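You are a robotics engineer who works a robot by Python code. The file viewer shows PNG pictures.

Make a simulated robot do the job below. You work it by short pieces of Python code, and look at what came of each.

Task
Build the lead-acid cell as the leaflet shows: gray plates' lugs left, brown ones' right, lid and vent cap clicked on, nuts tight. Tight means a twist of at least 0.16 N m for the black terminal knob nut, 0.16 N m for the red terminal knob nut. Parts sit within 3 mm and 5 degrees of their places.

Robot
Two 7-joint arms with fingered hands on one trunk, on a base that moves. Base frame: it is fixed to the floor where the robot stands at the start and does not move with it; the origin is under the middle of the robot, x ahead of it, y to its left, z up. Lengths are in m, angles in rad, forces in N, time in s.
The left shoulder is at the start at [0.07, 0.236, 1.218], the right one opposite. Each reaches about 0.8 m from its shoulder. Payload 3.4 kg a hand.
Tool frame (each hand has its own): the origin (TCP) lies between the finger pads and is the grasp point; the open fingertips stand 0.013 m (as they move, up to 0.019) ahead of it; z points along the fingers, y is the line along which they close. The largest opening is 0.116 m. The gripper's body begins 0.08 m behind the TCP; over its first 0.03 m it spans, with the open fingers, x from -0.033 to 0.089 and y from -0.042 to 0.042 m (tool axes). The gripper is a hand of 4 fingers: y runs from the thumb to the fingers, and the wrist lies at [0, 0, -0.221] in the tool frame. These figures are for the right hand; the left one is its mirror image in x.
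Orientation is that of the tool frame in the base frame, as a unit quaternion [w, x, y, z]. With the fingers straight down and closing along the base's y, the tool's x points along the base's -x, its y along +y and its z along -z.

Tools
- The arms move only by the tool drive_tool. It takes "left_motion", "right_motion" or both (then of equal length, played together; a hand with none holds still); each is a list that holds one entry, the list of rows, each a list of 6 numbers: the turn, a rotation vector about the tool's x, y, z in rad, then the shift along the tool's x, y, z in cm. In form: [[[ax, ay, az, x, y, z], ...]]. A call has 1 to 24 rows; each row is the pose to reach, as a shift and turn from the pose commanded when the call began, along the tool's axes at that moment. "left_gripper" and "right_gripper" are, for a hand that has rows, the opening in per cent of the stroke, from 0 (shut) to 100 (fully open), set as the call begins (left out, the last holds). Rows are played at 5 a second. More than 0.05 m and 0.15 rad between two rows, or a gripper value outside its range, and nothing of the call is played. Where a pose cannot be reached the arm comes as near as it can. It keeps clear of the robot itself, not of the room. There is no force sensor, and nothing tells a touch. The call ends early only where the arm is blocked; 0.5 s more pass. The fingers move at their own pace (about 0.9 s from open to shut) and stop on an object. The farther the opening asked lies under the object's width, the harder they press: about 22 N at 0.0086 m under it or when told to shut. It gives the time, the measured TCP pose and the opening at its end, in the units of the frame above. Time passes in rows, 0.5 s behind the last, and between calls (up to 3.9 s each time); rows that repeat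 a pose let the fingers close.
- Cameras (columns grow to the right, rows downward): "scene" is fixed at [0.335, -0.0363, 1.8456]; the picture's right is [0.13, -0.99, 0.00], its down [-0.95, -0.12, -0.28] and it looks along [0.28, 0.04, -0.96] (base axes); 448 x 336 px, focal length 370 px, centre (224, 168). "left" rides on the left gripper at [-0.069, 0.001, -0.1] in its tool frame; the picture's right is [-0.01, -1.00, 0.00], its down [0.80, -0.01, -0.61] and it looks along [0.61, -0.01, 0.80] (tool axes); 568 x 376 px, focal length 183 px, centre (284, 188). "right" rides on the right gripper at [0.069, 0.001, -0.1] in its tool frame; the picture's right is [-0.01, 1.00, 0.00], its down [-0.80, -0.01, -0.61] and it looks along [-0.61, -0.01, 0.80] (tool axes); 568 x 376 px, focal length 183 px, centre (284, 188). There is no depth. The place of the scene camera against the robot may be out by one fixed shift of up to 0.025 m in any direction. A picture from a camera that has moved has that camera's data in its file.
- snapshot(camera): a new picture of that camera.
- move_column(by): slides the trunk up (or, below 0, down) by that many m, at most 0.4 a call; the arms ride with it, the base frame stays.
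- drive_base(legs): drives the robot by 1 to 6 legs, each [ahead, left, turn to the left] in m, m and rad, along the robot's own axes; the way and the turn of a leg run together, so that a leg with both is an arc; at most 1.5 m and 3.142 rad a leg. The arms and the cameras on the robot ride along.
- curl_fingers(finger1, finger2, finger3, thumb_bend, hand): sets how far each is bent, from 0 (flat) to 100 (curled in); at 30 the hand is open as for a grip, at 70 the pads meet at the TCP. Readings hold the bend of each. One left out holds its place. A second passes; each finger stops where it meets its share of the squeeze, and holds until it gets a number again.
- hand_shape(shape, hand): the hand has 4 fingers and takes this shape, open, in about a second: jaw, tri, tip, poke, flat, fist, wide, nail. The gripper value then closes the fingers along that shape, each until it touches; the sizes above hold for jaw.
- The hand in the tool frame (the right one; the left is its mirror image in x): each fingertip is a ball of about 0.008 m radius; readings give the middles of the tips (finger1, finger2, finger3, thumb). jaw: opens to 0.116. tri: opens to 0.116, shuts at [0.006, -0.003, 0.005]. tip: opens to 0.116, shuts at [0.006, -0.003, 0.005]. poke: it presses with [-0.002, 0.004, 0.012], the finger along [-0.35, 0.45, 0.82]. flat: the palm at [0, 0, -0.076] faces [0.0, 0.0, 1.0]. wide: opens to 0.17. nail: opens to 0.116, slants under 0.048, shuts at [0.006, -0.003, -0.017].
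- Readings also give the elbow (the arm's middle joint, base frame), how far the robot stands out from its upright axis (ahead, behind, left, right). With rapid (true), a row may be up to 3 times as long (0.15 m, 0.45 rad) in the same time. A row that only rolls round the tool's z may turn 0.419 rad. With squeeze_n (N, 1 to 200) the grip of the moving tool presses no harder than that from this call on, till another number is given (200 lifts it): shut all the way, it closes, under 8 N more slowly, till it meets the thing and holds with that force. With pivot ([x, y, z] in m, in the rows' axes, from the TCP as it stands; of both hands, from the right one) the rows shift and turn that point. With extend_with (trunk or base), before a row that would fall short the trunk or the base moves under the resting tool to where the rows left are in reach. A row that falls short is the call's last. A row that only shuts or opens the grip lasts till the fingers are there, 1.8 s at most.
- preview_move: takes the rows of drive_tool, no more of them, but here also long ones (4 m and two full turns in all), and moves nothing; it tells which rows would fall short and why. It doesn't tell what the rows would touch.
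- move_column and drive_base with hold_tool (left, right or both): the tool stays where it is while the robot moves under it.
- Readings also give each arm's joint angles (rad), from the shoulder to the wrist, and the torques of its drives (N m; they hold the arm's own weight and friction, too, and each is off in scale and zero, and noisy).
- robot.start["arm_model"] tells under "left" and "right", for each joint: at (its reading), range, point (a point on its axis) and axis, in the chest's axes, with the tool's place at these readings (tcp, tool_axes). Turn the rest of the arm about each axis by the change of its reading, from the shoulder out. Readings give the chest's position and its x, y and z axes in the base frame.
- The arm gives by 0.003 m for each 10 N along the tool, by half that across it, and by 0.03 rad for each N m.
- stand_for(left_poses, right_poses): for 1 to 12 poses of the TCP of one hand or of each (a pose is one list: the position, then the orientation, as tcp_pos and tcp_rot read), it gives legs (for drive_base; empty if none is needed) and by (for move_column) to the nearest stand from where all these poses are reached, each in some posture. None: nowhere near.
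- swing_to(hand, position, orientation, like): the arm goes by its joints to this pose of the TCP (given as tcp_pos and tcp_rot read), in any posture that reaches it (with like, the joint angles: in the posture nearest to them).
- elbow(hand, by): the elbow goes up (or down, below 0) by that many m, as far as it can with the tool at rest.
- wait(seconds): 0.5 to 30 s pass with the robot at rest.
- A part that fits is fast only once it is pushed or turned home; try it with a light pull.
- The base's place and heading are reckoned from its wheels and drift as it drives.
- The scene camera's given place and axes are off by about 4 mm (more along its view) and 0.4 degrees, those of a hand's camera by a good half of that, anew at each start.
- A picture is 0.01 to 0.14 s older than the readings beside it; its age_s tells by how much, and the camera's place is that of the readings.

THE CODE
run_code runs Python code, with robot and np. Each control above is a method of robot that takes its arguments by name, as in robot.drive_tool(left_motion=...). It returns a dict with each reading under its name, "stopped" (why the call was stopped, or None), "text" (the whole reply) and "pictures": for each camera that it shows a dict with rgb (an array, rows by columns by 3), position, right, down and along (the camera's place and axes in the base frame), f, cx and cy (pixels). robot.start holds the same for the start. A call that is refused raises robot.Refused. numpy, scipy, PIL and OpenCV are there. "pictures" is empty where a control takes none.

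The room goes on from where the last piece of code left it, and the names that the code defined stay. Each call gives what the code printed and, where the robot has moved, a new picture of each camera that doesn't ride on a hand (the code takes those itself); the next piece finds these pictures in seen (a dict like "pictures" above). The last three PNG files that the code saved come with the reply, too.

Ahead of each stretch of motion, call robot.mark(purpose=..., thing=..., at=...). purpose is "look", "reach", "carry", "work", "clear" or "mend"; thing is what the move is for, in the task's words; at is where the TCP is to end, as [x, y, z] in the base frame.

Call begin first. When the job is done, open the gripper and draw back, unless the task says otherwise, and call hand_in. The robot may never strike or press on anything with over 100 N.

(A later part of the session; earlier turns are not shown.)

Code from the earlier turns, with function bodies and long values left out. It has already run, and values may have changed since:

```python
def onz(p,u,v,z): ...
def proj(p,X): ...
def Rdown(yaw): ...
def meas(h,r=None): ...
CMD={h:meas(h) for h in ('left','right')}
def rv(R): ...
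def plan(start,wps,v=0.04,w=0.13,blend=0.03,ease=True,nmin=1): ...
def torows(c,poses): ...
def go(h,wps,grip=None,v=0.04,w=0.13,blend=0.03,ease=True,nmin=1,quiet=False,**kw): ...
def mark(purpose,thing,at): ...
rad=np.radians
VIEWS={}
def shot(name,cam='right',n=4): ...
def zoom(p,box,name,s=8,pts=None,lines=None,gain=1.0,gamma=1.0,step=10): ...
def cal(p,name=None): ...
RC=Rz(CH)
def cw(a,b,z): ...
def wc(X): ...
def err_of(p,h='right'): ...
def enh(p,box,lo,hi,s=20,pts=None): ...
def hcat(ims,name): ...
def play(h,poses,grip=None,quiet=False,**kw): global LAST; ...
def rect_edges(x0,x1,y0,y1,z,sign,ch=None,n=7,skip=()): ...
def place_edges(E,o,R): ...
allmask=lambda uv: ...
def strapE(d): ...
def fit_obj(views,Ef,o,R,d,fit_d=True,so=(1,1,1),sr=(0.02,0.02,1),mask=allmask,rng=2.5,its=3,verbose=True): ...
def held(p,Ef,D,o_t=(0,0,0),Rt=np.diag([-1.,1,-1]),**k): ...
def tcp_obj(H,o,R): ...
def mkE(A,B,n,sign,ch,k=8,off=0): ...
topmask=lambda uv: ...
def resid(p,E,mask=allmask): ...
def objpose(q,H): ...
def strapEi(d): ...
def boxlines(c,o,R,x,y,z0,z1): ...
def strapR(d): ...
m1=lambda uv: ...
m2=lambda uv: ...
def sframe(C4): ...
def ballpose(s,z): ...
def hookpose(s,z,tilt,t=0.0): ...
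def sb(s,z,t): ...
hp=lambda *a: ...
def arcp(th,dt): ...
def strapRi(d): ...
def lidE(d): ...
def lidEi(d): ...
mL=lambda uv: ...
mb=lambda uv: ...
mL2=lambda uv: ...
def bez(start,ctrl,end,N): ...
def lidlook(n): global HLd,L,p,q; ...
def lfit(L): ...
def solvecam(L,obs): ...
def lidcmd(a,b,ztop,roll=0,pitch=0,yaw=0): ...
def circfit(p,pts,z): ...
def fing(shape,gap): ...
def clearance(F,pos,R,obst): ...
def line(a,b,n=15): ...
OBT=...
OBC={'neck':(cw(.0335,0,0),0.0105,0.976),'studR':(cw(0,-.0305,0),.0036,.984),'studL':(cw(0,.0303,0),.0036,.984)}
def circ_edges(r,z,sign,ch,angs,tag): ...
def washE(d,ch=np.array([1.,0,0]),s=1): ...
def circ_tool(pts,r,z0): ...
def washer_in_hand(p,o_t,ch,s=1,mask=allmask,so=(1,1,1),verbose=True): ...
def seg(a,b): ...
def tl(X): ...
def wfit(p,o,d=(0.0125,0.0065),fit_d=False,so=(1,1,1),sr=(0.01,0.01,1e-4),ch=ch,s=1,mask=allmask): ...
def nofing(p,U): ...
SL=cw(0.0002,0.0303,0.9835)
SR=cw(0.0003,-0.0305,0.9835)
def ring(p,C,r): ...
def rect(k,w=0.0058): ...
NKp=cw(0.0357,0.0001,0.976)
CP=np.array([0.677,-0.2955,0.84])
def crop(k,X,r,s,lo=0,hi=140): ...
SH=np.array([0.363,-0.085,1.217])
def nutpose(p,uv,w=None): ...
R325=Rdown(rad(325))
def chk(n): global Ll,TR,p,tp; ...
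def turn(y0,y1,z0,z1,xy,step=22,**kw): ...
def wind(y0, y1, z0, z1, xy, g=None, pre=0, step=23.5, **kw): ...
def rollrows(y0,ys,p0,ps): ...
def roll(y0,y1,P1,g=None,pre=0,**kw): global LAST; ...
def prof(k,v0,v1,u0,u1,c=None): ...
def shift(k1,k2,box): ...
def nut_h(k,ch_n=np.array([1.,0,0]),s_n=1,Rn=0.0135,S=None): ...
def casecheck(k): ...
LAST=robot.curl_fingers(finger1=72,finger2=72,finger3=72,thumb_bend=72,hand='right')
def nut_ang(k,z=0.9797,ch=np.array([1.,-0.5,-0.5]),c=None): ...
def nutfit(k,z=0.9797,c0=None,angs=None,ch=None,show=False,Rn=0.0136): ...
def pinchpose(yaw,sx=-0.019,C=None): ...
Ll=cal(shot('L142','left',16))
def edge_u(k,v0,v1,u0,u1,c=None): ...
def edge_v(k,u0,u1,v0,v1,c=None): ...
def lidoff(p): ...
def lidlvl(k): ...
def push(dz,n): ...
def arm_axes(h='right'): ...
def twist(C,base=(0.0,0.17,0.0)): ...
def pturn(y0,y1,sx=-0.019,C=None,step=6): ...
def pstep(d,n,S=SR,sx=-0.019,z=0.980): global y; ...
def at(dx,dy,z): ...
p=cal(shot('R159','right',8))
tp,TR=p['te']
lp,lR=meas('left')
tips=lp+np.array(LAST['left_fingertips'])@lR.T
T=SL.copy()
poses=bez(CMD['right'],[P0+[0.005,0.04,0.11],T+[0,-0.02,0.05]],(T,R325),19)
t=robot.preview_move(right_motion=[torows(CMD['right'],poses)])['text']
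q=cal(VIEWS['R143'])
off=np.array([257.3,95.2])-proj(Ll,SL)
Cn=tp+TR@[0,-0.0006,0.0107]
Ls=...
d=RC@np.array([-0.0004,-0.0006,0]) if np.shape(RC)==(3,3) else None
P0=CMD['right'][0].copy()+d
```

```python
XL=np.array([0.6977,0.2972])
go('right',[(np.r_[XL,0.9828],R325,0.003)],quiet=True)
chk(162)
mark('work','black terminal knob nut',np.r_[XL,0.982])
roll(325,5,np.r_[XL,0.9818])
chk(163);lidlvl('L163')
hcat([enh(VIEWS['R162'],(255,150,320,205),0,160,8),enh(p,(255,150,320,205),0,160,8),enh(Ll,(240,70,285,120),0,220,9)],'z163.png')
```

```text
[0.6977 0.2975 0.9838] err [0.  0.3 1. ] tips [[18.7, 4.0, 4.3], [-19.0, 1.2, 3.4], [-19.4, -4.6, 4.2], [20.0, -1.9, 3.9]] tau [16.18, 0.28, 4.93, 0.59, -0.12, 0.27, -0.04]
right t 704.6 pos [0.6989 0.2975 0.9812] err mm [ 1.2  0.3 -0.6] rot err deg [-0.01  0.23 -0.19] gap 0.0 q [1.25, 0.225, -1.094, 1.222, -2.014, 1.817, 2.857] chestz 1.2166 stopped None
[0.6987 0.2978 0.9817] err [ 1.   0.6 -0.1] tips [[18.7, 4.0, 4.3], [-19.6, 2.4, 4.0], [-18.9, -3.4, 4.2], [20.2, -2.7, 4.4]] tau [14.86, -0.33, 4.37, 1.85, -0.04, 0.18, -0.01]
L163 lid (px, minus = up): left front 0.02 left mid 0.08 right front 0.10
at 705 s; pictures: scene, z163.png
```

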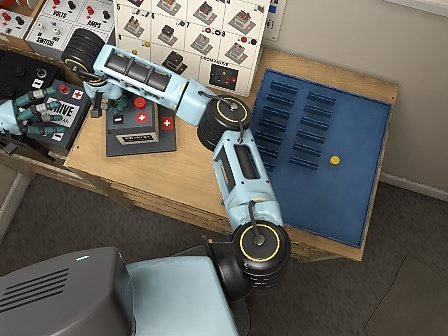

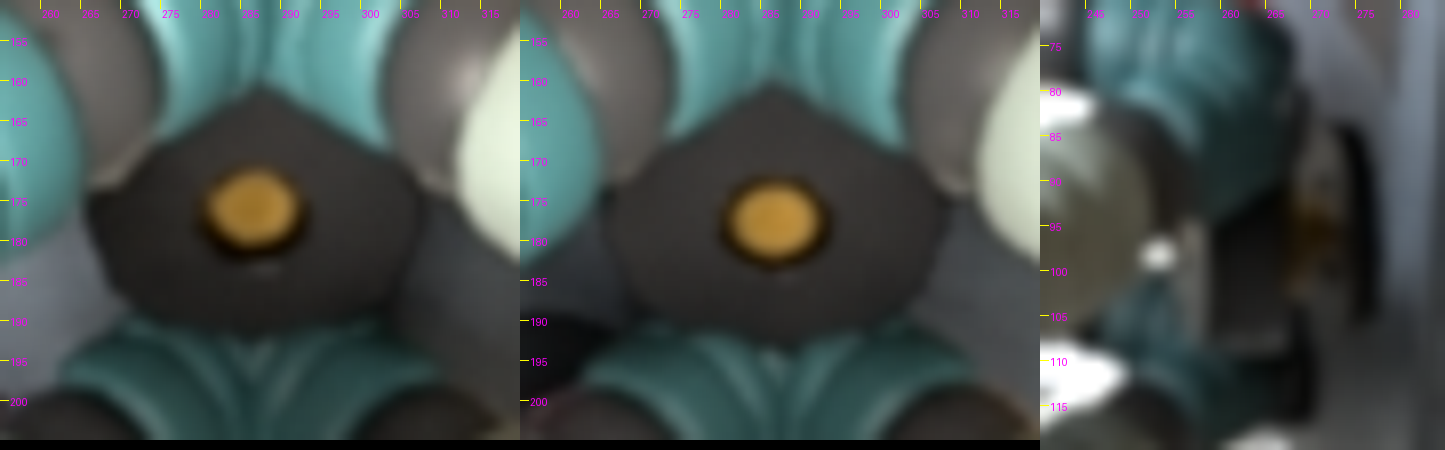

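```python
z=0.9818;ims=[]
for n in (164,165):
    roll(5,337,np.r_[XL,z+0.0005],g=11,pre=1)
    z-=0.0012
    roll(337,5,np.r_[XL,z],g=0,pre=1,squeeze_n=10)
    chk(n);lidlvl('L%d'%n);ims+=[enh(p,(258,152,318,202),0,160,7),enh(Ll,(248,75,285,115),0,200,9)]
    if LAST['stopped'] or LAST['right_joint torques'][6]>0.09:break
hcat(ims,'z165.png')
```

```text
right t 709.1 pos [0.6989 0.2972 0.9822] err mm [ 1.2  0.  -0.1] rot err deg [-0.45  0.09 -0.32] gap 0.0127 q [1.463, 0.286, -1.447, 1.22, -1.702, 1.628, -2.88] chestz 1.2186 stopped None
right t 713.2 pos [0.6992 0.2986 0.9786] err mm [ 1.5  1.4 -2. ] rot err deg [-0.01  0.34 -0.3 ] gap 0.0 q [1.239, 0.222, -1.087, 1.218, -2.025, 1.815, 2.854] chestz 1.2155 stopped None
[0.699  0.2991 0.979 ] err [ 1.3  1.9 -1.6] tips [[19.0, 3.6, 3.5], [-18.5, 5.3, 4.3], [-19.0, -0.6, 2.0], [19.8, -4.0, 4.2]] tau [17.56, -0.23, 5.0, 2.94, 0.06, 0.17, 0.0]
L164 lid (px, minus = up): left front -0.01 left mid -0.00 right front 0.18
right t 717.7 pos [0.6984 0.2975 0.9803] err mm [ 0.7  0.3 -0.8] rot err deg [ 0.    0.   -0.07] gap 0.0111 q [1.461, 0.293, -1.44, 1.227, -1.703, 1.627, -2.88] chestz 1.215 stopped None
right t 721.7 pos [0.6979 0.2986 0.9776] err mm [ 0.2  1.4 -1.8] rot err deg [-0.24  0.22 -0.19] gap 0.0005 q [1.239, 0.227, -1.1, 1.222, -2.019, 1.81, 2.857] chestz 1.219 stopped None
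[0.6981 0.2987 0.9779] err [ 0.4  1.5 -1.5] tips [[19.4, 1.9, 3.1], [-19.2, 5.3, 3.6], [-18.6, -1.4, 1.9], [19.3, -4.6, 4.4]] tau [17.18, -0.66, 5.09, 2.15, -0.02, 0.42, -0.02]
L165 lid (px, minus = up): left front 0.21 left mid -0.07 right front 0.16
at 722 s; pictures: scene, z165.png
```

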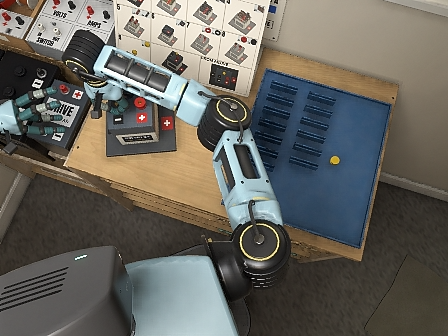

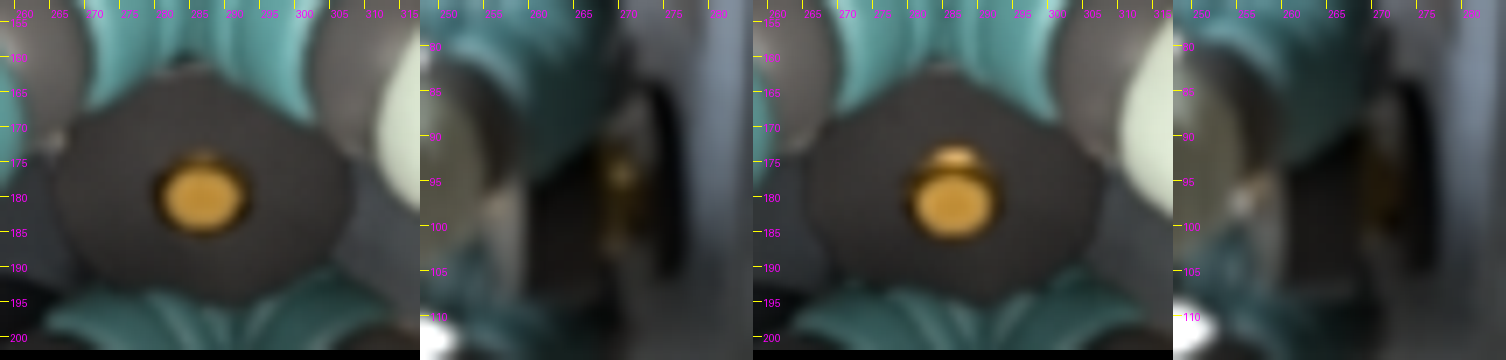

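```python
XL=XL-[0.0002,0.0003]
roll(5,337,np.r_[XL,z+0.0003],g=11,pre=1);z-=0.0012
roll(337,5,np.r_[XL,z],g=0,pre=1)
chk(166);lidlvl('L166');ims=[enh(p,(258,152,318,202),0,160,7),enh(Ll,(248,75,285,115),0,200,9)]
if not LAST['stopped'] and LAST['right_joint torques'][6]<0.07:
    roll(5,337,np.r_[XL,z+0.0003],g=11,pre=1)
    roll(337,217,np.r_[XL,z-0.0004],g=0,pre=1)
    chk(167);lidlvl('L167');ims+=[enh(p,(258,152,318,202),0,160,7),enh(Ll,(248,75,285,115),0,200,9)]
hcat(ims,'z167.png')
```

```text
right t 726.4 pos [0.6978 0.2963 0.9798] err mm [ 0.3 -0.6  0.1] rot err deg [-0.14 -0.09 -0.32] gap 0.0134 q [1.464, 0.298, -1.454, 1.236, -1.696, 1.618, -2.873] chestz 1.2174 stopped None
right t 730.7 pos [0.6984 0.297  0.9777] err mm [ 0.9  0.1 -0.5] rot err deg [-0.12  0.22 -0.3 ] gap 0.0 q [1.246, 0.234, -1.115, 1.227, -2.004, 1.799, 2.864] chestz 1.2178 stopped None
[0.6981 0.2972 0.9773] err [ 0.6  0.3 -0.9] tips [[18.5, 1.9, 3.1], [-19.6, 3.7, 3.0], [-19.5, -1.6, 3.0], [18.5, -3.3, 3.7]] tau [18.43, 0.48, 5.48, 2.78, -0.05, 0.31, 0.03]
L166 lid (px, minus = up): left front 0.19 left mid 0.05 right front 0.30
right t 735.4 pos [0.6995 0.2968 0.9778] err mm [ 2.  -0.1 -0.7] rot err deg [-0.45  0.09 -0.32] gap 0.0127 q [1.468, 0.293, -1.464, 1.225, -1.693, 1.613, -2.875] chestz 1.2172 stopped None
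right t 737.7 pos [0.6988 0.2975 0.975 ] err mm [ 1.3  0.6 -2.8] rot err deg [-0.07  0.22 -0.17] gap 0.0 q [1.417, 0.29, -1.381, 1.23, -1.759, 1.658, -0.789] chestz 1.2144 stopped None
[0.6991 0.2984 0.9763] err [ 1.6  1.5 -1.5] tips [[18.1, 5.5, 3.6], [-18.9, 6.5, 4.1], [-18.7, -5.5, 4.2], [18.7, -5.8, 3.4]] tau [18.51, 0.95, 5.81, 1.36, -0.18, 0.33, 0.01]
L167 lid (px, minus = up): left front 0.10 left mid 0.05 right front 0.21
at 738 s; pictures: scene, z167.png
```

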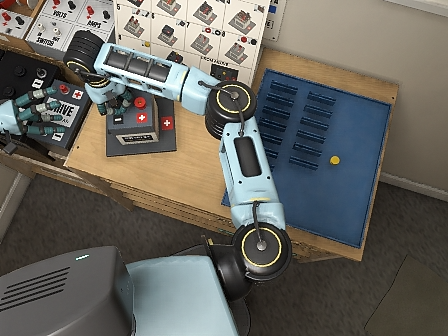

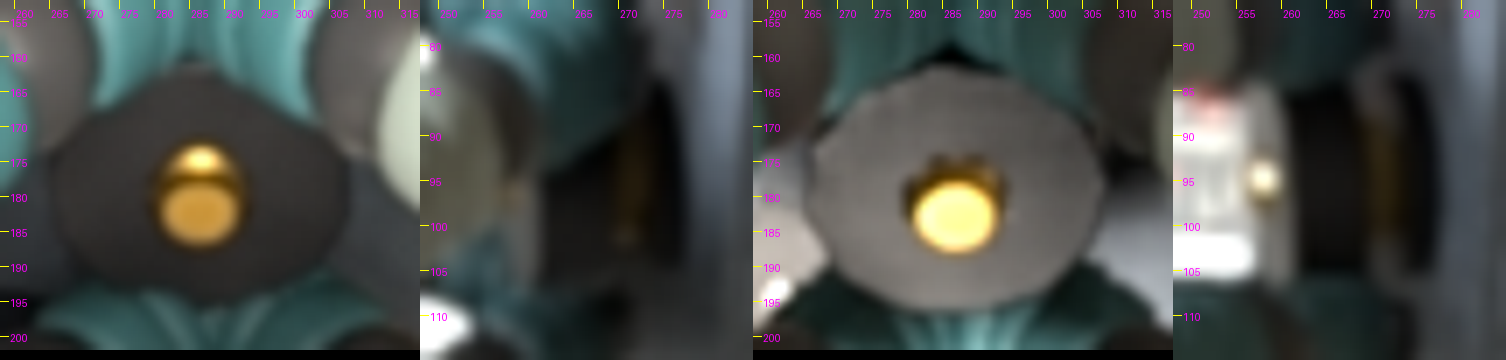

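```python
roll(217,172,np.r_[XL-[0.0004,0.0003],0.9772])
chk(168);lidlvl('L168')
for k in ('R167','R168'):nutfit(k,z=0.980,c0=tuple(proj(cal(VIEWS[k]),np.r_[SL[:2],0.980])))
hcat([enh(VIEWS['R167'],(258,152,318,202),0,160,9),enh(p,(258,152,318,202),0,160,9)],'z168.png')
```

```text
right t 739.0 pos [0.6968 0.2979 0.9757] err mm [-0.3  1.3 -1.5] rot err deg [-0.1   0.24 -0.02] gap 0.0 q [1.396, 0.286, -1.351, 1.23, -1.784, 1.672, -0.01] chestz 1.2144 stopped None
[0.6979 0.2979 0.9754] err [ 0.8  1.3 -1.8] tips [[18.1, 5.5, 3.6], [-18.9, 6.5, 4.1], [-19.6, -6.0, 3.9], [18.7, -5.8, 3.4]] tau [16.83, 1.38, 4.84, 1.32, -0.11, 0.53, 0.01]
L168 lid (px, minus = up): left front 0.08 left mid 0.10 right front 0.09
R167 yaw 216.8 world phase 18.3 in hand 11.5 R 13.37 c [ 0.2 30.2] cost 0.57
R168 yaw 171.9 world phase 28.6 in hand 6.7 R 13.13 c [-0.2 30.3] cost 0.51
at 739 s; pictures: scene, z168.png
```

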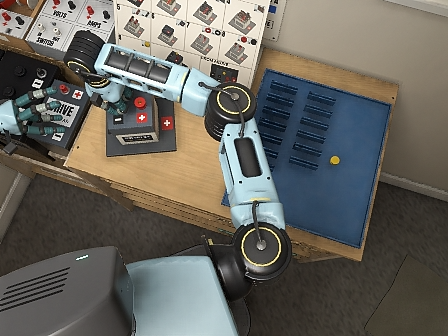

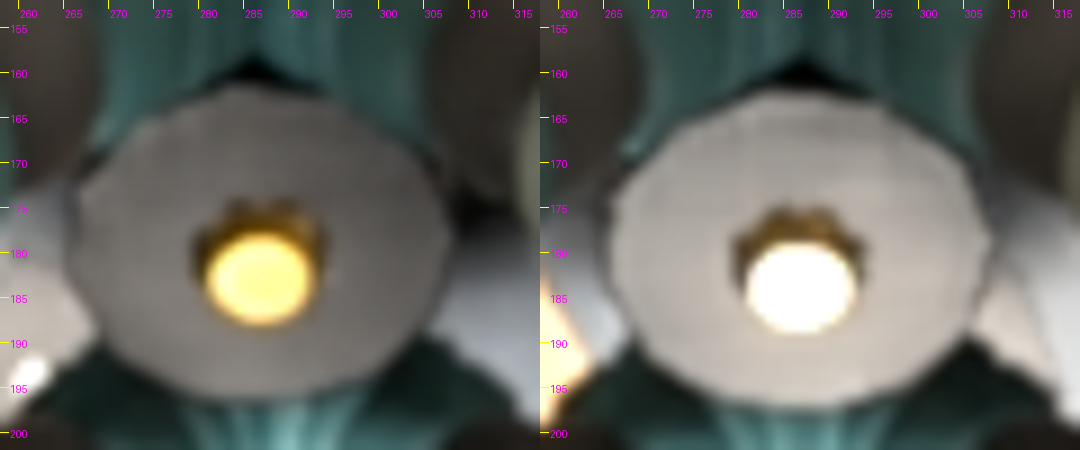

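```python
CN=np.array([0.6974,0.2970,0.9790]);y=172
Tp=pinchpose(y,0.019);P0=CMD['right'][0]
print([clearance(fing('jaw',g),*pinchpose(yy,0.019),{k:v for k,v in OBC.items() if k in('neck','nutR')})[0] for yy in (172,140,110,80,50,30) for g in (32,0)])
poses=[CMD['right']]+[(P0+(Tp[0]-P0)*t,Tp[1]) for t in (0.15,0.5,0.85,1)]
play('right',poses,grip=27)
chk(169);lidlvl('L169');print(tl(np.r_[SL[:2],0.98]))
X=np.r_[SL[:2],0.9800]
zoom(p,(245,115,335,190),'z169.png',10,gain=1.6,step=5,lines=[ring(p,X,0.0137),ring(p,SL,0.0033)])
```

```text
[np.float64(10.2), np.float64(16.4), np.float64(25.9), np.float64(25.0), np.float64(13.5), np.float64(17.9), np.float64(2.2), np.float64(12.0), np.float64(2.4), np.float64(12.1), np.float64(-3.2), np.float64(6.7)]
right t 741.2 pos [0.679  0.2997 0.9774] err mm [ 0.4  0.1 -1.6] rot err deg [-0.1   0.24 -0.02] gap 0.0314 q [1.37, 0.286, -1.323, 1.3, -1.806, 1.698, 0.051] chestz 1.2152 stopped None
[0.6795 0.3006 0.978 ] err [ 0.9  1.  -1. ] tips [[19.0, 24.2, 4.5], [-18.9, 23.3, 4.8], [-19.1, -23.8, 4.1], [19.4, -24.4, 5.1]] tau [18.18, 0.34, 5.88, 2.0, 0.02, 0.2, -0.01]
L169 lid (px, minus = up): left front 0.03 left mid -0.14 right front 0.20
[18.8 -0.7 -2.1]
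at 741 s; pictures: scene, z169.png
```

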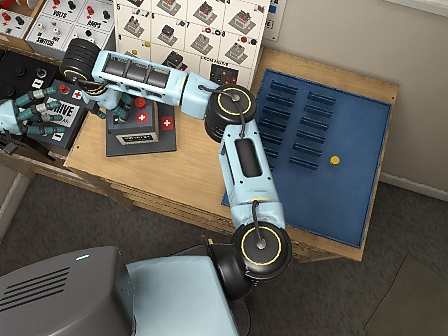

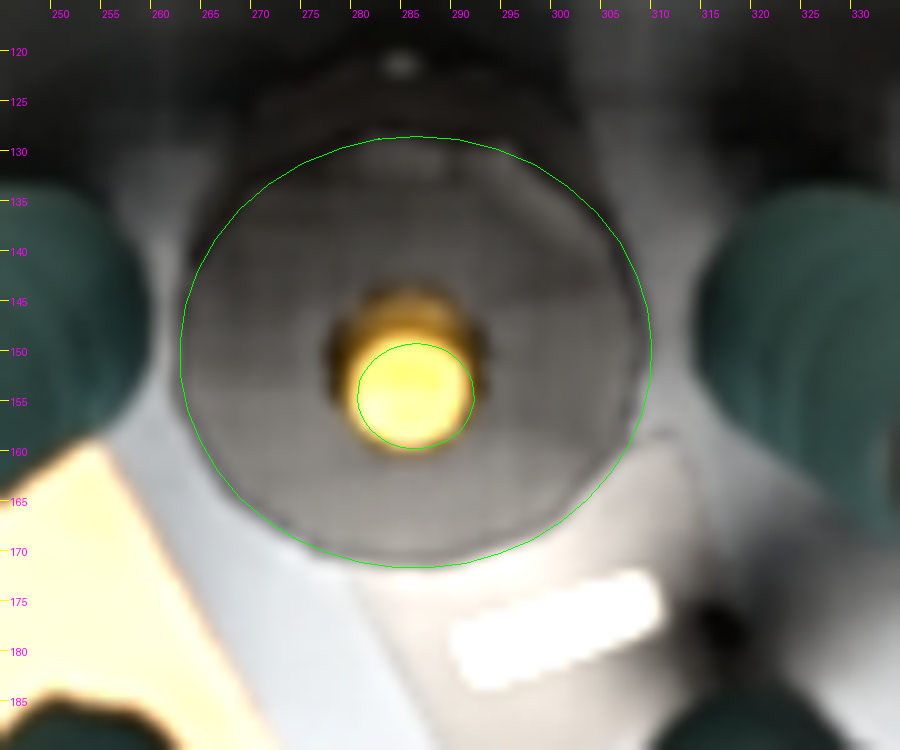

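```python
mark('work','black terminal knob nut',pinchpose(110,0.019)[0])
play('right',[CMD['right']],grip=0,squeeze_n=200,quiet=True)
n=170
while y>60:
    t=pstep(16 if n==170 or t<0.08 else 9,n,S=SL,sx=0.019);print('   yaw',y);n+=1
    if t>0.29 or LAST['stopped'] or lidlvl('L%d'%(n-1))[1]<-0.5:break
ks=['R%d'%i for i in range(max(170,n-4),n)]
hcat([enh(VIEWS[k],(255,122,320,180),0,160,6) for k in ks],'z170.png')
for k in ks:nutfit(k,z=0.980,c0=tuple(proj(cal(VIEWS[k]),np.r_[SL[:2],0.980])),angs=np.r_[np.arange(-55,56,3),np.arange(125,236,3)])
```

```text
[0.6804 0.3049 0.9769] err [ 0.3  0.2 -2.1] tips [[19.2, 17.9, 4.4], [-19.0, 4.5, 4.7], [-18.4, -4.4, 4.1], [19.1, -17.9, 3.8]] tau [17.93, 0.85, 6.07, 1.77, -0.06, 0.28, 0.0]
   hand pushes Fx 0.2 Fy -0.5 N, clockwise twist -0.008 N m
L170 lid (px, minus = up): left front 0.09 left mid -0.09 right front 0.31
   yaw 156
L170 lid (px, minus = up): left front 0.09 left mid -0.09 right front 0.31
[0.684  0.3101 0.977 ] err [ 1.2  0.8 -2. ] tips [[19.2, 17.9, 4.4], [-19.0, 4.5, 4.7], [-18.4, -4.4, 4.1], [17.4, -18.0, 4.1]] tau [19.68, 0.52, 6.61, 2.03, -0.02, 0.23, 0.1]
   hand pushes Fx -0.0 Fy -0.3 N, clockwise twist 0.096 N m
L171 lid (px, minus = up): left front 0.15 left mid -0.02 right front 0.20
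   yaw 140
L171 lid (px, minus = up): left front 0.15 left mid -0.02 right front 0.20
[0.6858 0.3125 0.9779] err [ 0.8  1.1 -1.1] tips [[19.2, 17.9, 4.4], [-19.0, 4.5, 4.7], [-18.4, -4.4, 4.1], [17.4, -18.0, 4.1]] tau [20.86, -0.27, 6.84, 1.57, -0.09, 0.21, 0.1]
   hand pushes Fx 0.3 Fy -0.2 N, clockwise twist 0.102 N m
L172 lid (px, minus = up): left front 0.21 left mid -0.04 right front 0.19
   yaw 131
L172 lid (px, minus = up): left front 0.21 left mid -0.04 right front 0.19
[0.6888 0.3142 0.9787] err [ 1.5  1.  -0.3] tips [[19.2, 17.9, 4.4], [-19.0, 4.5, 4.7], [-18.4, -4.4, 4.1], [17.4, -18.0, 4.1]] tau [20.35, -0.5, 6.35, 1.73, -0.15, 0.16, 0.14]
   hand pushes Fx 0.6 Fy -0.0 N, clockwise twist 0.149 N m
L173 lid (px, minus = up): left front 0.09 left mid -0.06 right front 0.22
   yaw 122
L173 lid (px, minus = up): left front 0.09 left mid -0.06 right front 0.22
[0.6899 0.3162 0.9779] err [-0.   1.7 -1.1] tips [[19.2, 17.9, 4.4], [-19.0, 4.5, 4.7], [-18.4, -4.4, 4.1], [17.4, -18.0, 4.1]] tau [20.05, 0.64, 6.69, 2.13, -0.34, 0.02, 0.21]
   hand pushes Fx 1.5 Fy 0.4 N, clockwise twist 0.241 N m
L174 lid (px, minus = up): left front 0.07 left mid -0.04 right front 0.18
   yaw 113
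L174 lid (px, minus = up): left front 0.07 left mid -0.04 right front 0.18
[0.6939 0.3172 0.9792] err [1.1 1.7 0.2] tips [[19.2, 17.9, 4.4], [-19.0, 4.5, 4.7], [-18.4, -4.4, 4.1], [17.4, -18.0, 4.1]] tau [19.5, 0.74, 5.86, 1.93, -0.22, 0.09, 0.34]
   hand pushes Fx 0.8 Fy 0.2 N, clockwise twist 0.356 N m
L175 lid (px, minus = up): left front 0.20 left mid -0.07 right front 0.05
   yaw 104
R172 yaw 131.2 world phase 5.3 in hand 24.1 R 13.19 c [ 0.  30.9] cost 0.79
R173 yaw 122.4 world phase 0.4 in hand 28.0 R 13.37 c [ 0.6 31. ] cost 0.77
R174 yaw 113.5 world phase 24.0 in hand 0.5 R 13.41 c [-0.4 31.7] cost 0.67
R175 yaw 104.5 world phase 20.3 in hand 5.8 R 13.46 c [ 0.9 31.8] cost 0.42
at 750 s; pictures: scene, z170.png
```

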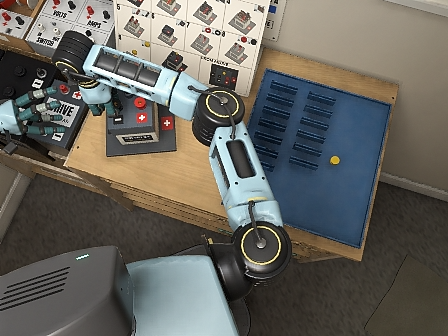

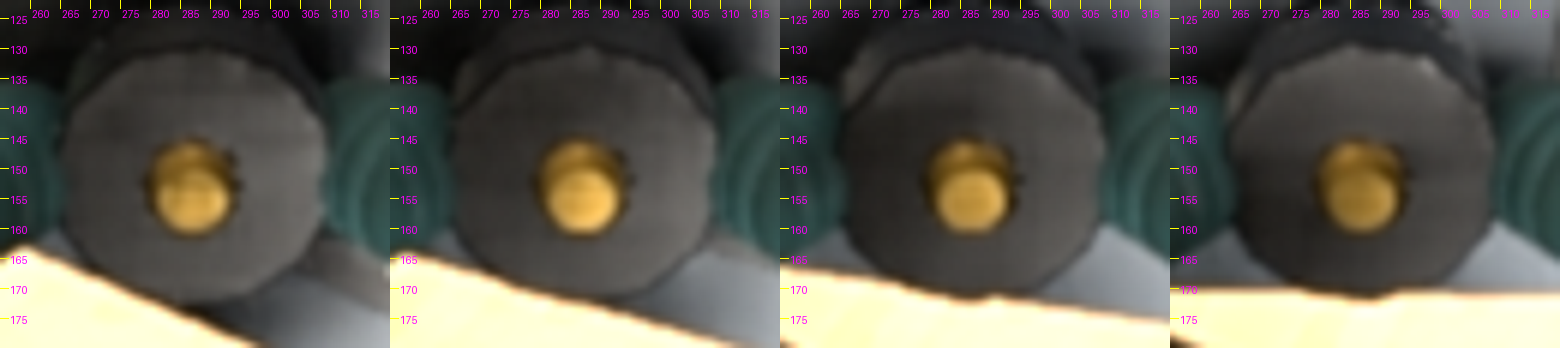

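```python
CN[2]-=0.001
pstep(-8.5,176,S=SL,sx=0.019)
nutfit('R176',z=0.980,c0=tuple(proj(p,np.r_[SL[:2],0.980])),angs=np.r_[np.arange(-55,56,3),np.arange(125,236,3)])
L=[]
for k,v in VIEWS.items():
    if v.get('cam')!='right' or 'tcp' not in v: continue
    q=cal(v);d=CP-np.array(q['position'])
    if d@np.array(q['along'])<0.02: continue
    u=proj(q,CP)
    if 10<u[0]<558 and 10<u[1]<290: L.append((round(float(np.linalg.norm(d)),3),k,np.round(u).astype(int).tolist(),round(float(np.degrees(np.arcsin(-d[2]/np.linalg.norm(d)))))))
L.sort();print(L[:24])
hcat([crop(k,CP,32,6,0,220) for k in ('R21','R23','R92')],'cap1.png')
```

```text
[0.6909 0.315  0.9775] err [ 0.8  0.4 -0.5] tips [[19.2, 17.9, 4.4], [-19.0, 4.5, 4.7], [-18.4, -4.4, 4.1], [19.1, -18.0, 4.3]] tau [19.09, 0.57, 5.75, 1.55, -0.24, 0.29, 0.06]
   hand pushes Fx 0.9 Fy -0.7 N, clockwise twist 0.070 N m
L176 lid (px, minus = up): left front 0.07 left mid -0.02 right front 0.29
R176 yaw 112.4 world phase 21.0 in hand 28.6 R 13.53 c [ 0.3 29.8] cost 0.80
[(0.141, 'R73', [269, 251], 34), (0.141, 'R75', [269, 253], 33), (0.142, 'R69', [332, 248], 34), (0.142, 'R70', [332, 250], 33), (0.142, 'R74', [269, 252], 33), (0.143, 'R76', [268, 252], 33), (0.143, 'R77', [269, 246], 35), (0.148, 'R93', [261, 251], 33), (0.151, 'R78', [269, 235], 38), (0.152, 'R94', [261, 247], 34), (0.156, 'R71', [327, 226], 40), (0.161, 'R72', [271, 223], 42), (0.164, 'R96', [367, 230], 36), (0.166, 'R68', [324, 216], 43), (0.167, 'R92', [265, 221], 42), (0.175, 'R22', [102, 173], 36), (0.176, 'R21', [98, 177], 35), (0.178, 'R157', [179, 224], 35), (0.178, 'R97', [355, 208], 42), (0.181, 'R5', [238, 22], 78), (0.182, 'R95', [357, 237], 35), (0.191, 'R23', [126, 155], 42), (0.191, 'R24', [126, 155], 42), (0.194, 'R158', [205, 195], 45)]
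at 752 s; pictures: scene, cap1.png
```

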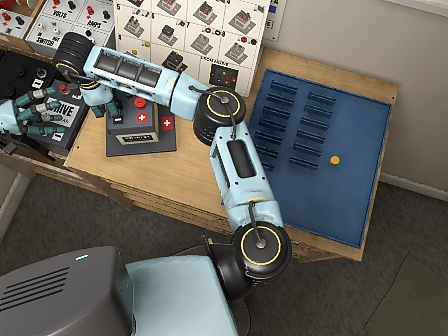

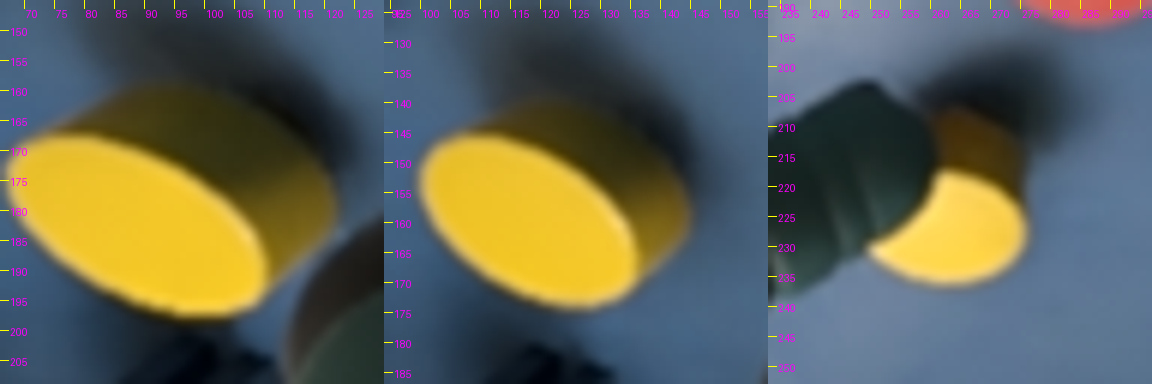

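```python
q=cal(VIEWS['R21']);q2=cal(VIEWS['R23']);q3=cal(VIEWS['R92'])
t1=[(66.7,174),(71,168.7),(80,167.3),(92,170.5),(103,177.5),(110.2,189),(108,195.5),(99,198),(86,195),(73,186)]
b1=[(84,160.5),(95,159),(107,162.5),(117,170),(122.2,180.5)]
t2=[(100,154.5),(103,148.8),(111,147),(122,150.5),(131,157.5),(136.2,168),(133.5,174),(126,176.2),(114,172.5),(104,164)]
t3=[(261.3,217.3),(270,219.5),(276,227),(273,233.5),(263,236.3),(254,234),(250,230.5)]
for z in (0.8445,0.8465,0.8485,0.8505):print(z,circfit(q,t1,z)[0],circfit(q2,t2,z)[0],circfit(q3,t3,z)[0])
for z in (0.832,0.834,0.836):print('bottom',z,circfit(q,b1,z)[0])
S=cal(shot('S177','scene',6));print(onz(S,334.8,160,0.8475))
OBT2={k:v for k,v in OBT.items() if k not in('cap','bnut')}
for yaw in range(60,200,15):
    pos=np.array([0.677,-0.2945,0.842]);pn=np.r_[NKp[:2],0.982]
    print(yaw,[clearance(fing('jaw',g),pos,Rdown(rad(yaw)),OBT2)[0] for g in (18,-6)],[clearance(fing('jaw',g),pn,Rdown(rad(yaw)),dict(r=(SR[:2],0.014,0.981),l=(SL[:2],0.014,0.981),rs=(SR[:2],0.004,0.984),ls=(SL[:2],0.004,0.984)))[0] for g in (32,14,-6)])
```

```text
0.8445 [ 0.6794 -0.2926  0.0126] [ 0.6802 -0.2904  0.0126] [ 0.6735 -0.2935  0.0125]
0.8465 [ 0.6773 -0.2948  0.0123] [ 0.6785 -0.2921  0.0124] [ 0.6759 -0.2939  0.0122]
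0.8485 [ 0.6752 -0.2969  0.012 ] [ 0.6769 -0.2938  0.0122] [ 0.6782 -0.2943  0.012 ]
0.8505 [ 0.6731 -0.2991  0.0118] [ 0.6752 -0.2954  0.012 ] [ 0.6805 -0.2947  0.0118]
bottom 0.832 [ 0.6805 -0.2918  0.0124]
bottom 0.834 [ 0.6786 -0.2937  0.0122]
bottom 0.836 [ 0.6767 -0.2957  0.0119]
[ 0.6756 -0.2939  0.8475]
60 [np.float64(8.5), np.float64(12.2)] [np.float64(3.3), np.float64(7.4), np.float64(5.6)]
75 [np.float64(11.6), np.float64(13.3)] [np.float64(-1.2), np.float64(2.7), np.float64(3.6)]
90 [np.float64(11.0), np.float64(10.5)] [np.float64(-6.7), np.float64(-1.1), np.float64(3.0)]
105 [np.float64(5.2), np.float64(5.8)] [np.float64(-7.2), np.float64(-2.1), np.float64(3.8)]
120 [np.float64(-0.7), np.float64(3.6)] [np.float64(-5.8), np.float64(-0.8), np.float64(2.8)]
135 [np.float64(-1.2), np.float64(4.6)] [np.float64(0.1), np.float64(3.3), np.float64(3.7)]
150 [np.float64(4.4), np.float64(9.3)] [np.float64(2.0), np.float64(7.3), np.float64(5.7)]
165 [np.float64(8.5), np.float64(12.6)] [np.float64(-4.6), np.float64(1.8), np.float64(4.5)]
180 [np.float64(1.4), np.float64(6.9)] [np.float64(-7.3), np.float64(-1.5), np.float64(2.9)]
195 [np.float64(-1.9), np.float64(3.6)] [np.float64(-5.7), np.float64(-2.0), np.float64(3.1)]
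at 752 s; pictures: none, as the robot has not moved
```

```python
pturn(y,y+1.5,0.019);y+=1.5
P0=CMD['right'][0].copy();Rc=CMD['right'][1]
mark('clear','black terminal knob nut',P0+[0,0,0.028])
play('right',[CMD['right']]+plan(CMD['right'],[(P0+[0,0,0.028],Rc,0.012)]),grip=26,quiet=True)
CP=np.array([0.6770,-0.2942,0.847]);R165=Rdown(rad(165))
PA=CP.copy();PA[2]=0.872
P0=CMD['right'][0].copy()
poses=bez(CMD['right'],[P0+[0,-0.06,0.03],[0.69,-0.15,1.01],PA+[0,0,0.07]],(PA,R165),23)
print(max(np.linalg.norm(np.diff([x[0] for x in poses],axis=0),axis=1)),min(float(clearance(fing('jaw',30),x[0],x[1],OBT2)[0]) for x in poses[12:]),min(float(clearance(fing('jaw',30),x[0],x[1],OBC)[0]) for x in poses[:10]),min(np.linalg.norm(x[0]+[0,0,0.221]-SH) for x in poses))
mark('reach','vent cap',CP)
t=robot.preview_move(right_motion=[torows(CMD['right'],poses)])['text'];print(t.split('\n')[0])
if 'every row is in reach' in t:
    play('right',poses,grip=15)
    chk(178);lidlvl('L178')
    hcat([enh(p,(235,110,345,200),0,200,8),enh(Ll,(235,50,290,125),0,220,9)],'z178.png')
```

```text
0.044665836840669465 18.8 17.2 0.32277428668478564
every row is in reach
right t 760.4 pos [ 0.6762 -0.295   0.8721] err mm [-0.8 -0.8  0.1] rot err deg [ 0.01  0.11 -0.29] gap 0.0161 q [1.045, 1.995, -1.639, 1.855, -1.508, 0.984, -0.967] chestz 1.2195 stopped None
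[ 0.6766 -0.2934  0.872 ] err [-0.4  0.8  0. ] tips [[18.9, 17.2, 6.3], [-19.2, 15.9, 5.1], [-18.2, -15.9, 4.5], [18.8, -16.3, 5.3]] tau [0.4, 5.42, 5.6, -0.36, -0.05, 0.16, 0.01]
L178 lid (px, minus = up): left front 0.14 left mid 0.04 right front -0.15
at 760 s; pictures: scene, z178.png
```

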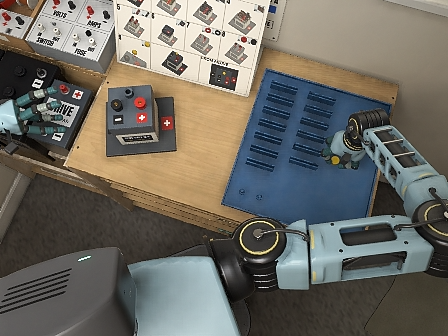

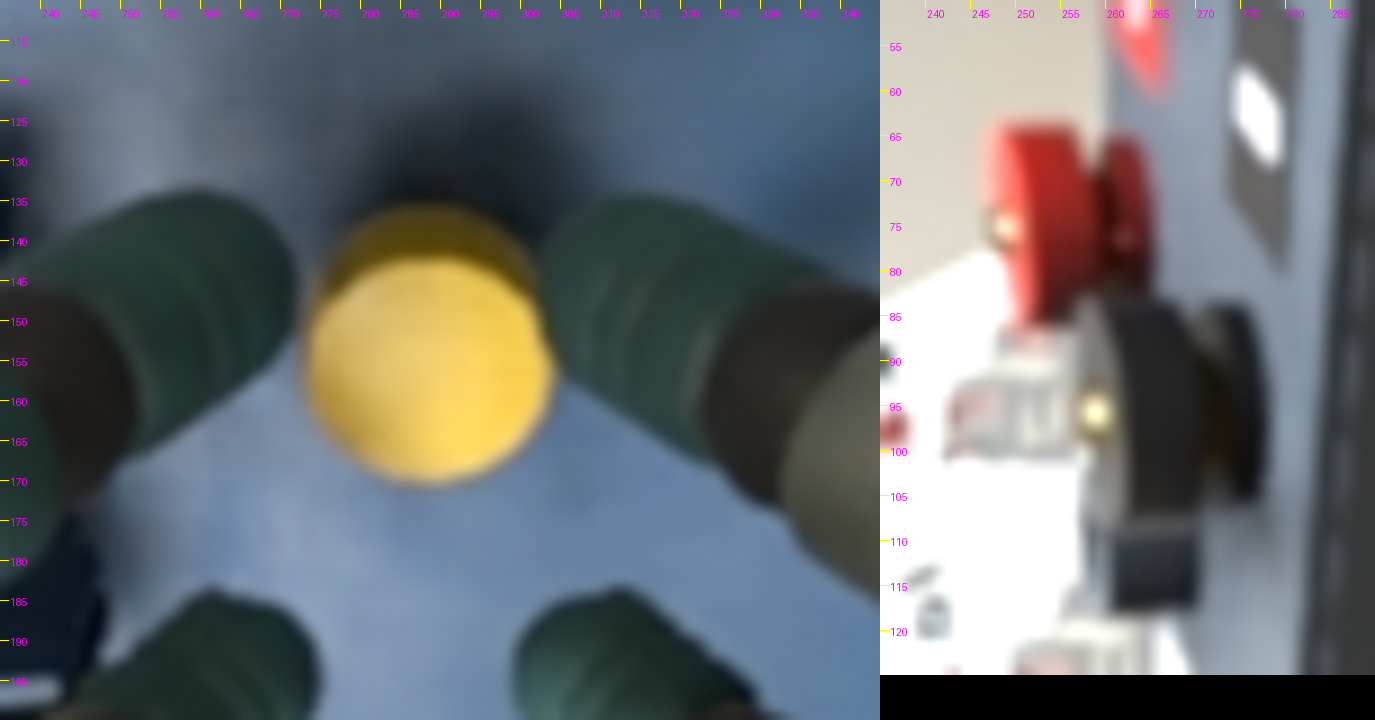

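```python
pts=[(273,156.5),(276.5,147.3),(288,142.1),(299.5,146.3),(304.2,156.5),(299.5,166.5),(289,170.8),(277.5,166.3)]
c,r=circfit(p,pts,0.847);print(c,r,circ_tool(pts,0.0122,0.025))
CP=np.r_[c[:2],0.847];print(tl(CP))
ep,er=err_of(p);T=CP-ep*[1,1,0];T[2]=0.8425
go('right',[(np.r_[T[:2],0.862],R165,0.006),(T,R165,0.007)],blend=0.003)
p=cal(shot('R179','right',8));tp,TR=p['te'];print(tp,err_of(p),p['tips'])
hcat([enh(p,(245,125,335,215),0,200,10,pts=[proj(p,tp+TR@[0,0,tp[2]-0.847])])],'z179.png')
```

```text
[ 0.6773 -0.2947  0.0119] [-0.1  0.1  0.2 -0.1 -0.1  0.   0.2 -0.2] (array([ 0.079 , -0.0015, -0.0998]), array([0., 0., 0., 0., 0., 0., 0., 0.]))
[ 1.1  1.  25. ]
right t 762.3 pos [ 0.6765 -0.2948  0.8435] err mm [-1.2  0.6  1. ] rot err deg [ 0.01  0.11 -0.29] gap 0.0161 q [1.019, 1.93, -1.696, 1.801, -1.515, 0.901, -0.962] chestz 1.2195 stopped None
[ 0.6773 -0.2941  0.8434] (array([-0.0005,  0.0013,  0.0009]), array([-0.0002,  0.0011, -0.0043])) [[ 0.0189  0.0172  0.0063]
 [-0.0192  0.0159  0.0051]
 [-0.0182 -0.0159  0.0045]
 [ 0.0188 -0.0163  0.0053]]
at 762 s; pictures: scene, z179.png
```

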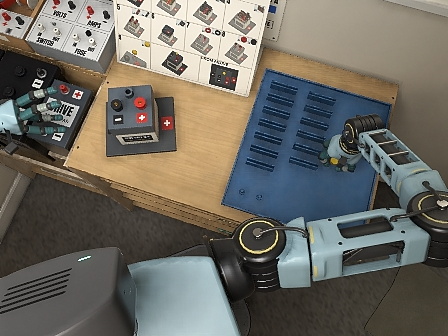

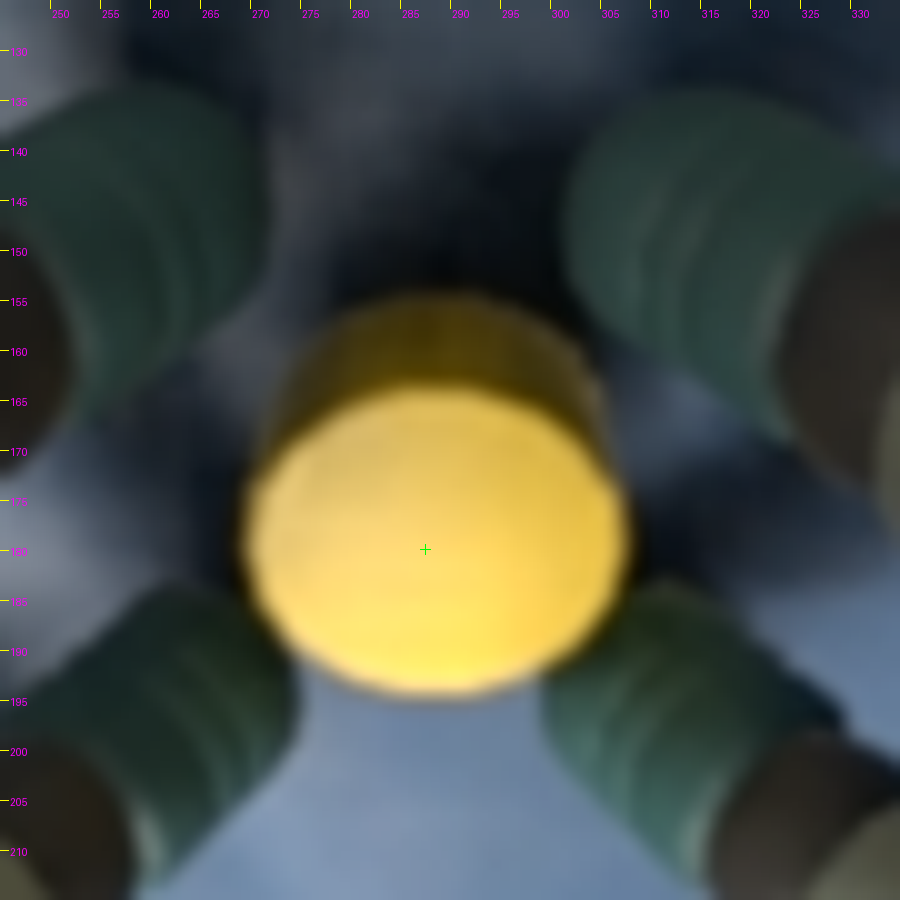

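```python
P0=CMD['right'][0].copy()+R165@[0,0.0005,0.001]
mark('carry','vent cap',np.r_[NKp[:2],0.986])
poses=[(P0,R165)]*6+plan((P0,R165),[(P0+[0,0,0.040],R165,0.009)])
play('right',poses,grip=0,squeeze_n=7)
p=cal(shot('R180','right',8));tp,TR=p['te'];print(tp,p['tips'])
hcat([enh(p,(245,125,335,215),0,200,10,pts=[proj(p,tp+TR@[0,0,-0.0046])])],'z180.png')
```

```text
right t 765.3 pos [ 0.6765 -0.2946  0.8827] err mm [-1.1  1.3  1.2] rot err deg [ 0.    0.   -0.29] gap 0.0001 q [1.026, 2.014, -1.602, 1.864, -1.489, 1.002, -0.977] chestz 1.2195 stopped None
[ 0.6767 -0.2941  0.8821] [[ 0.0193  0.007   0.0054]
 [-0.0192  0.005   0.005 ]
 [-0.0191 -0.0055  0.0043]
 [ 0.019  -0.0043  0.0044]]
at 765 s; pictures: scene, z180.png
```

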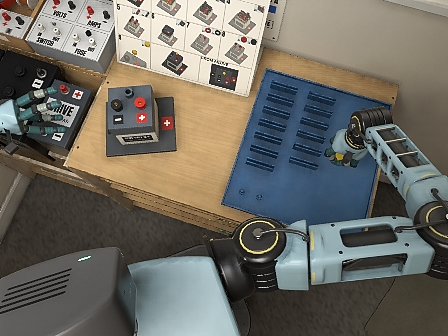

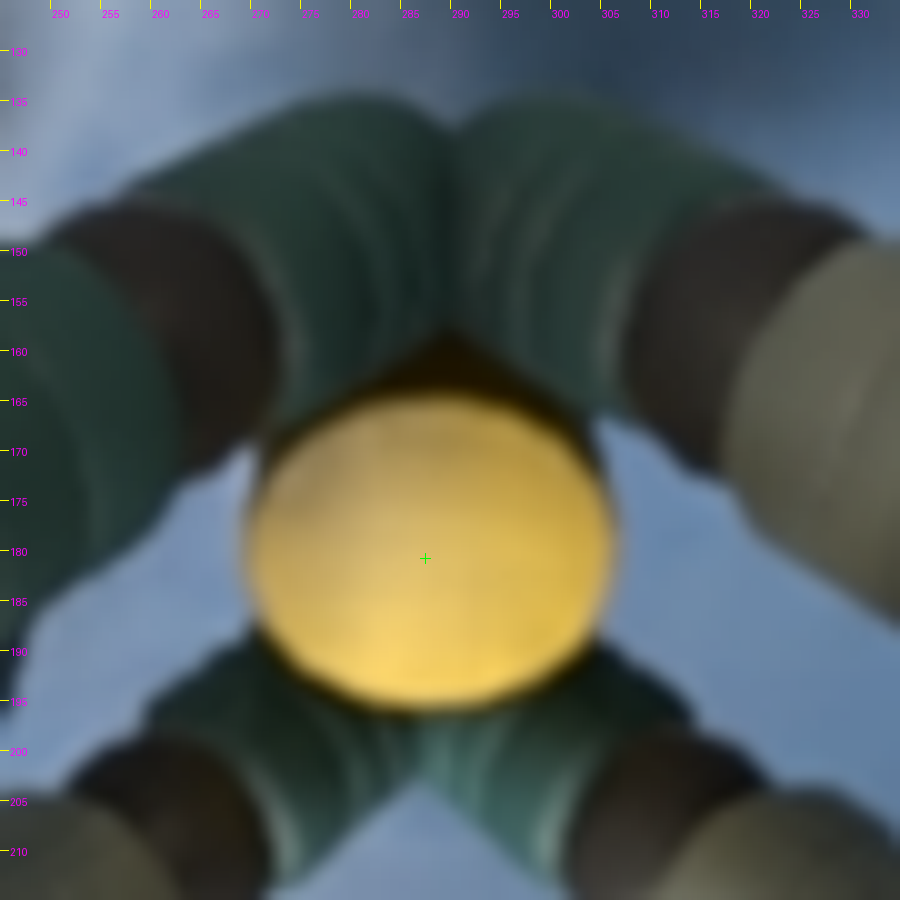

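```python
P0=CMD['right'][0];M=np.array([0.705,0.09,0.925]);RM=Rdown(rad(153))
poses=bez(CMD['right'],[P0+[0,0.04,0.025],[0.695,-0.08,0.91]],(M,RM),20)
print(max(np.linalg.norm(np.diff([x[0] for x in poses],axis=0),axis=1)),min(np.linalg.norm(x[0]+[0,0,0.221]-SH) for x in poses),np.round(wc(M),3))
play('right',poses)
p=cal(shot('R181','right',8));tp,TR=p['te'];print(tp,p['tips'])
hcat([enh(VIEWS['R180'],(255,150,320,205),0,200,10),enh(p,(255,150,320,205),0,200,10)],'z181.png')
```

```text
0.03055239541279702 0.3397688136731706 [-0.042 -0.174  0.925]
right t 770.4 pos [0.7051 0.0899 0.9239] err mm [ 0.1 -0.1 -1.1] rot err deg [-0.17  0.28 -0.18] gap 0.0001 q [1.197, 1.014, -1.339, 1.878, -1.78, 1.548, 0.251] chestz 1.2154 stopped None
[0.7056 0.0914 0.9243] [[ 0.0193  0.007   0.0054]
 [-0.0192  0.005   0.005 ]
 [-0.0191 -0.0055  0.0043]
 [ 0.019  -0.0043  0.0044]]
at 770 s; pictures: scene, z181.png
```

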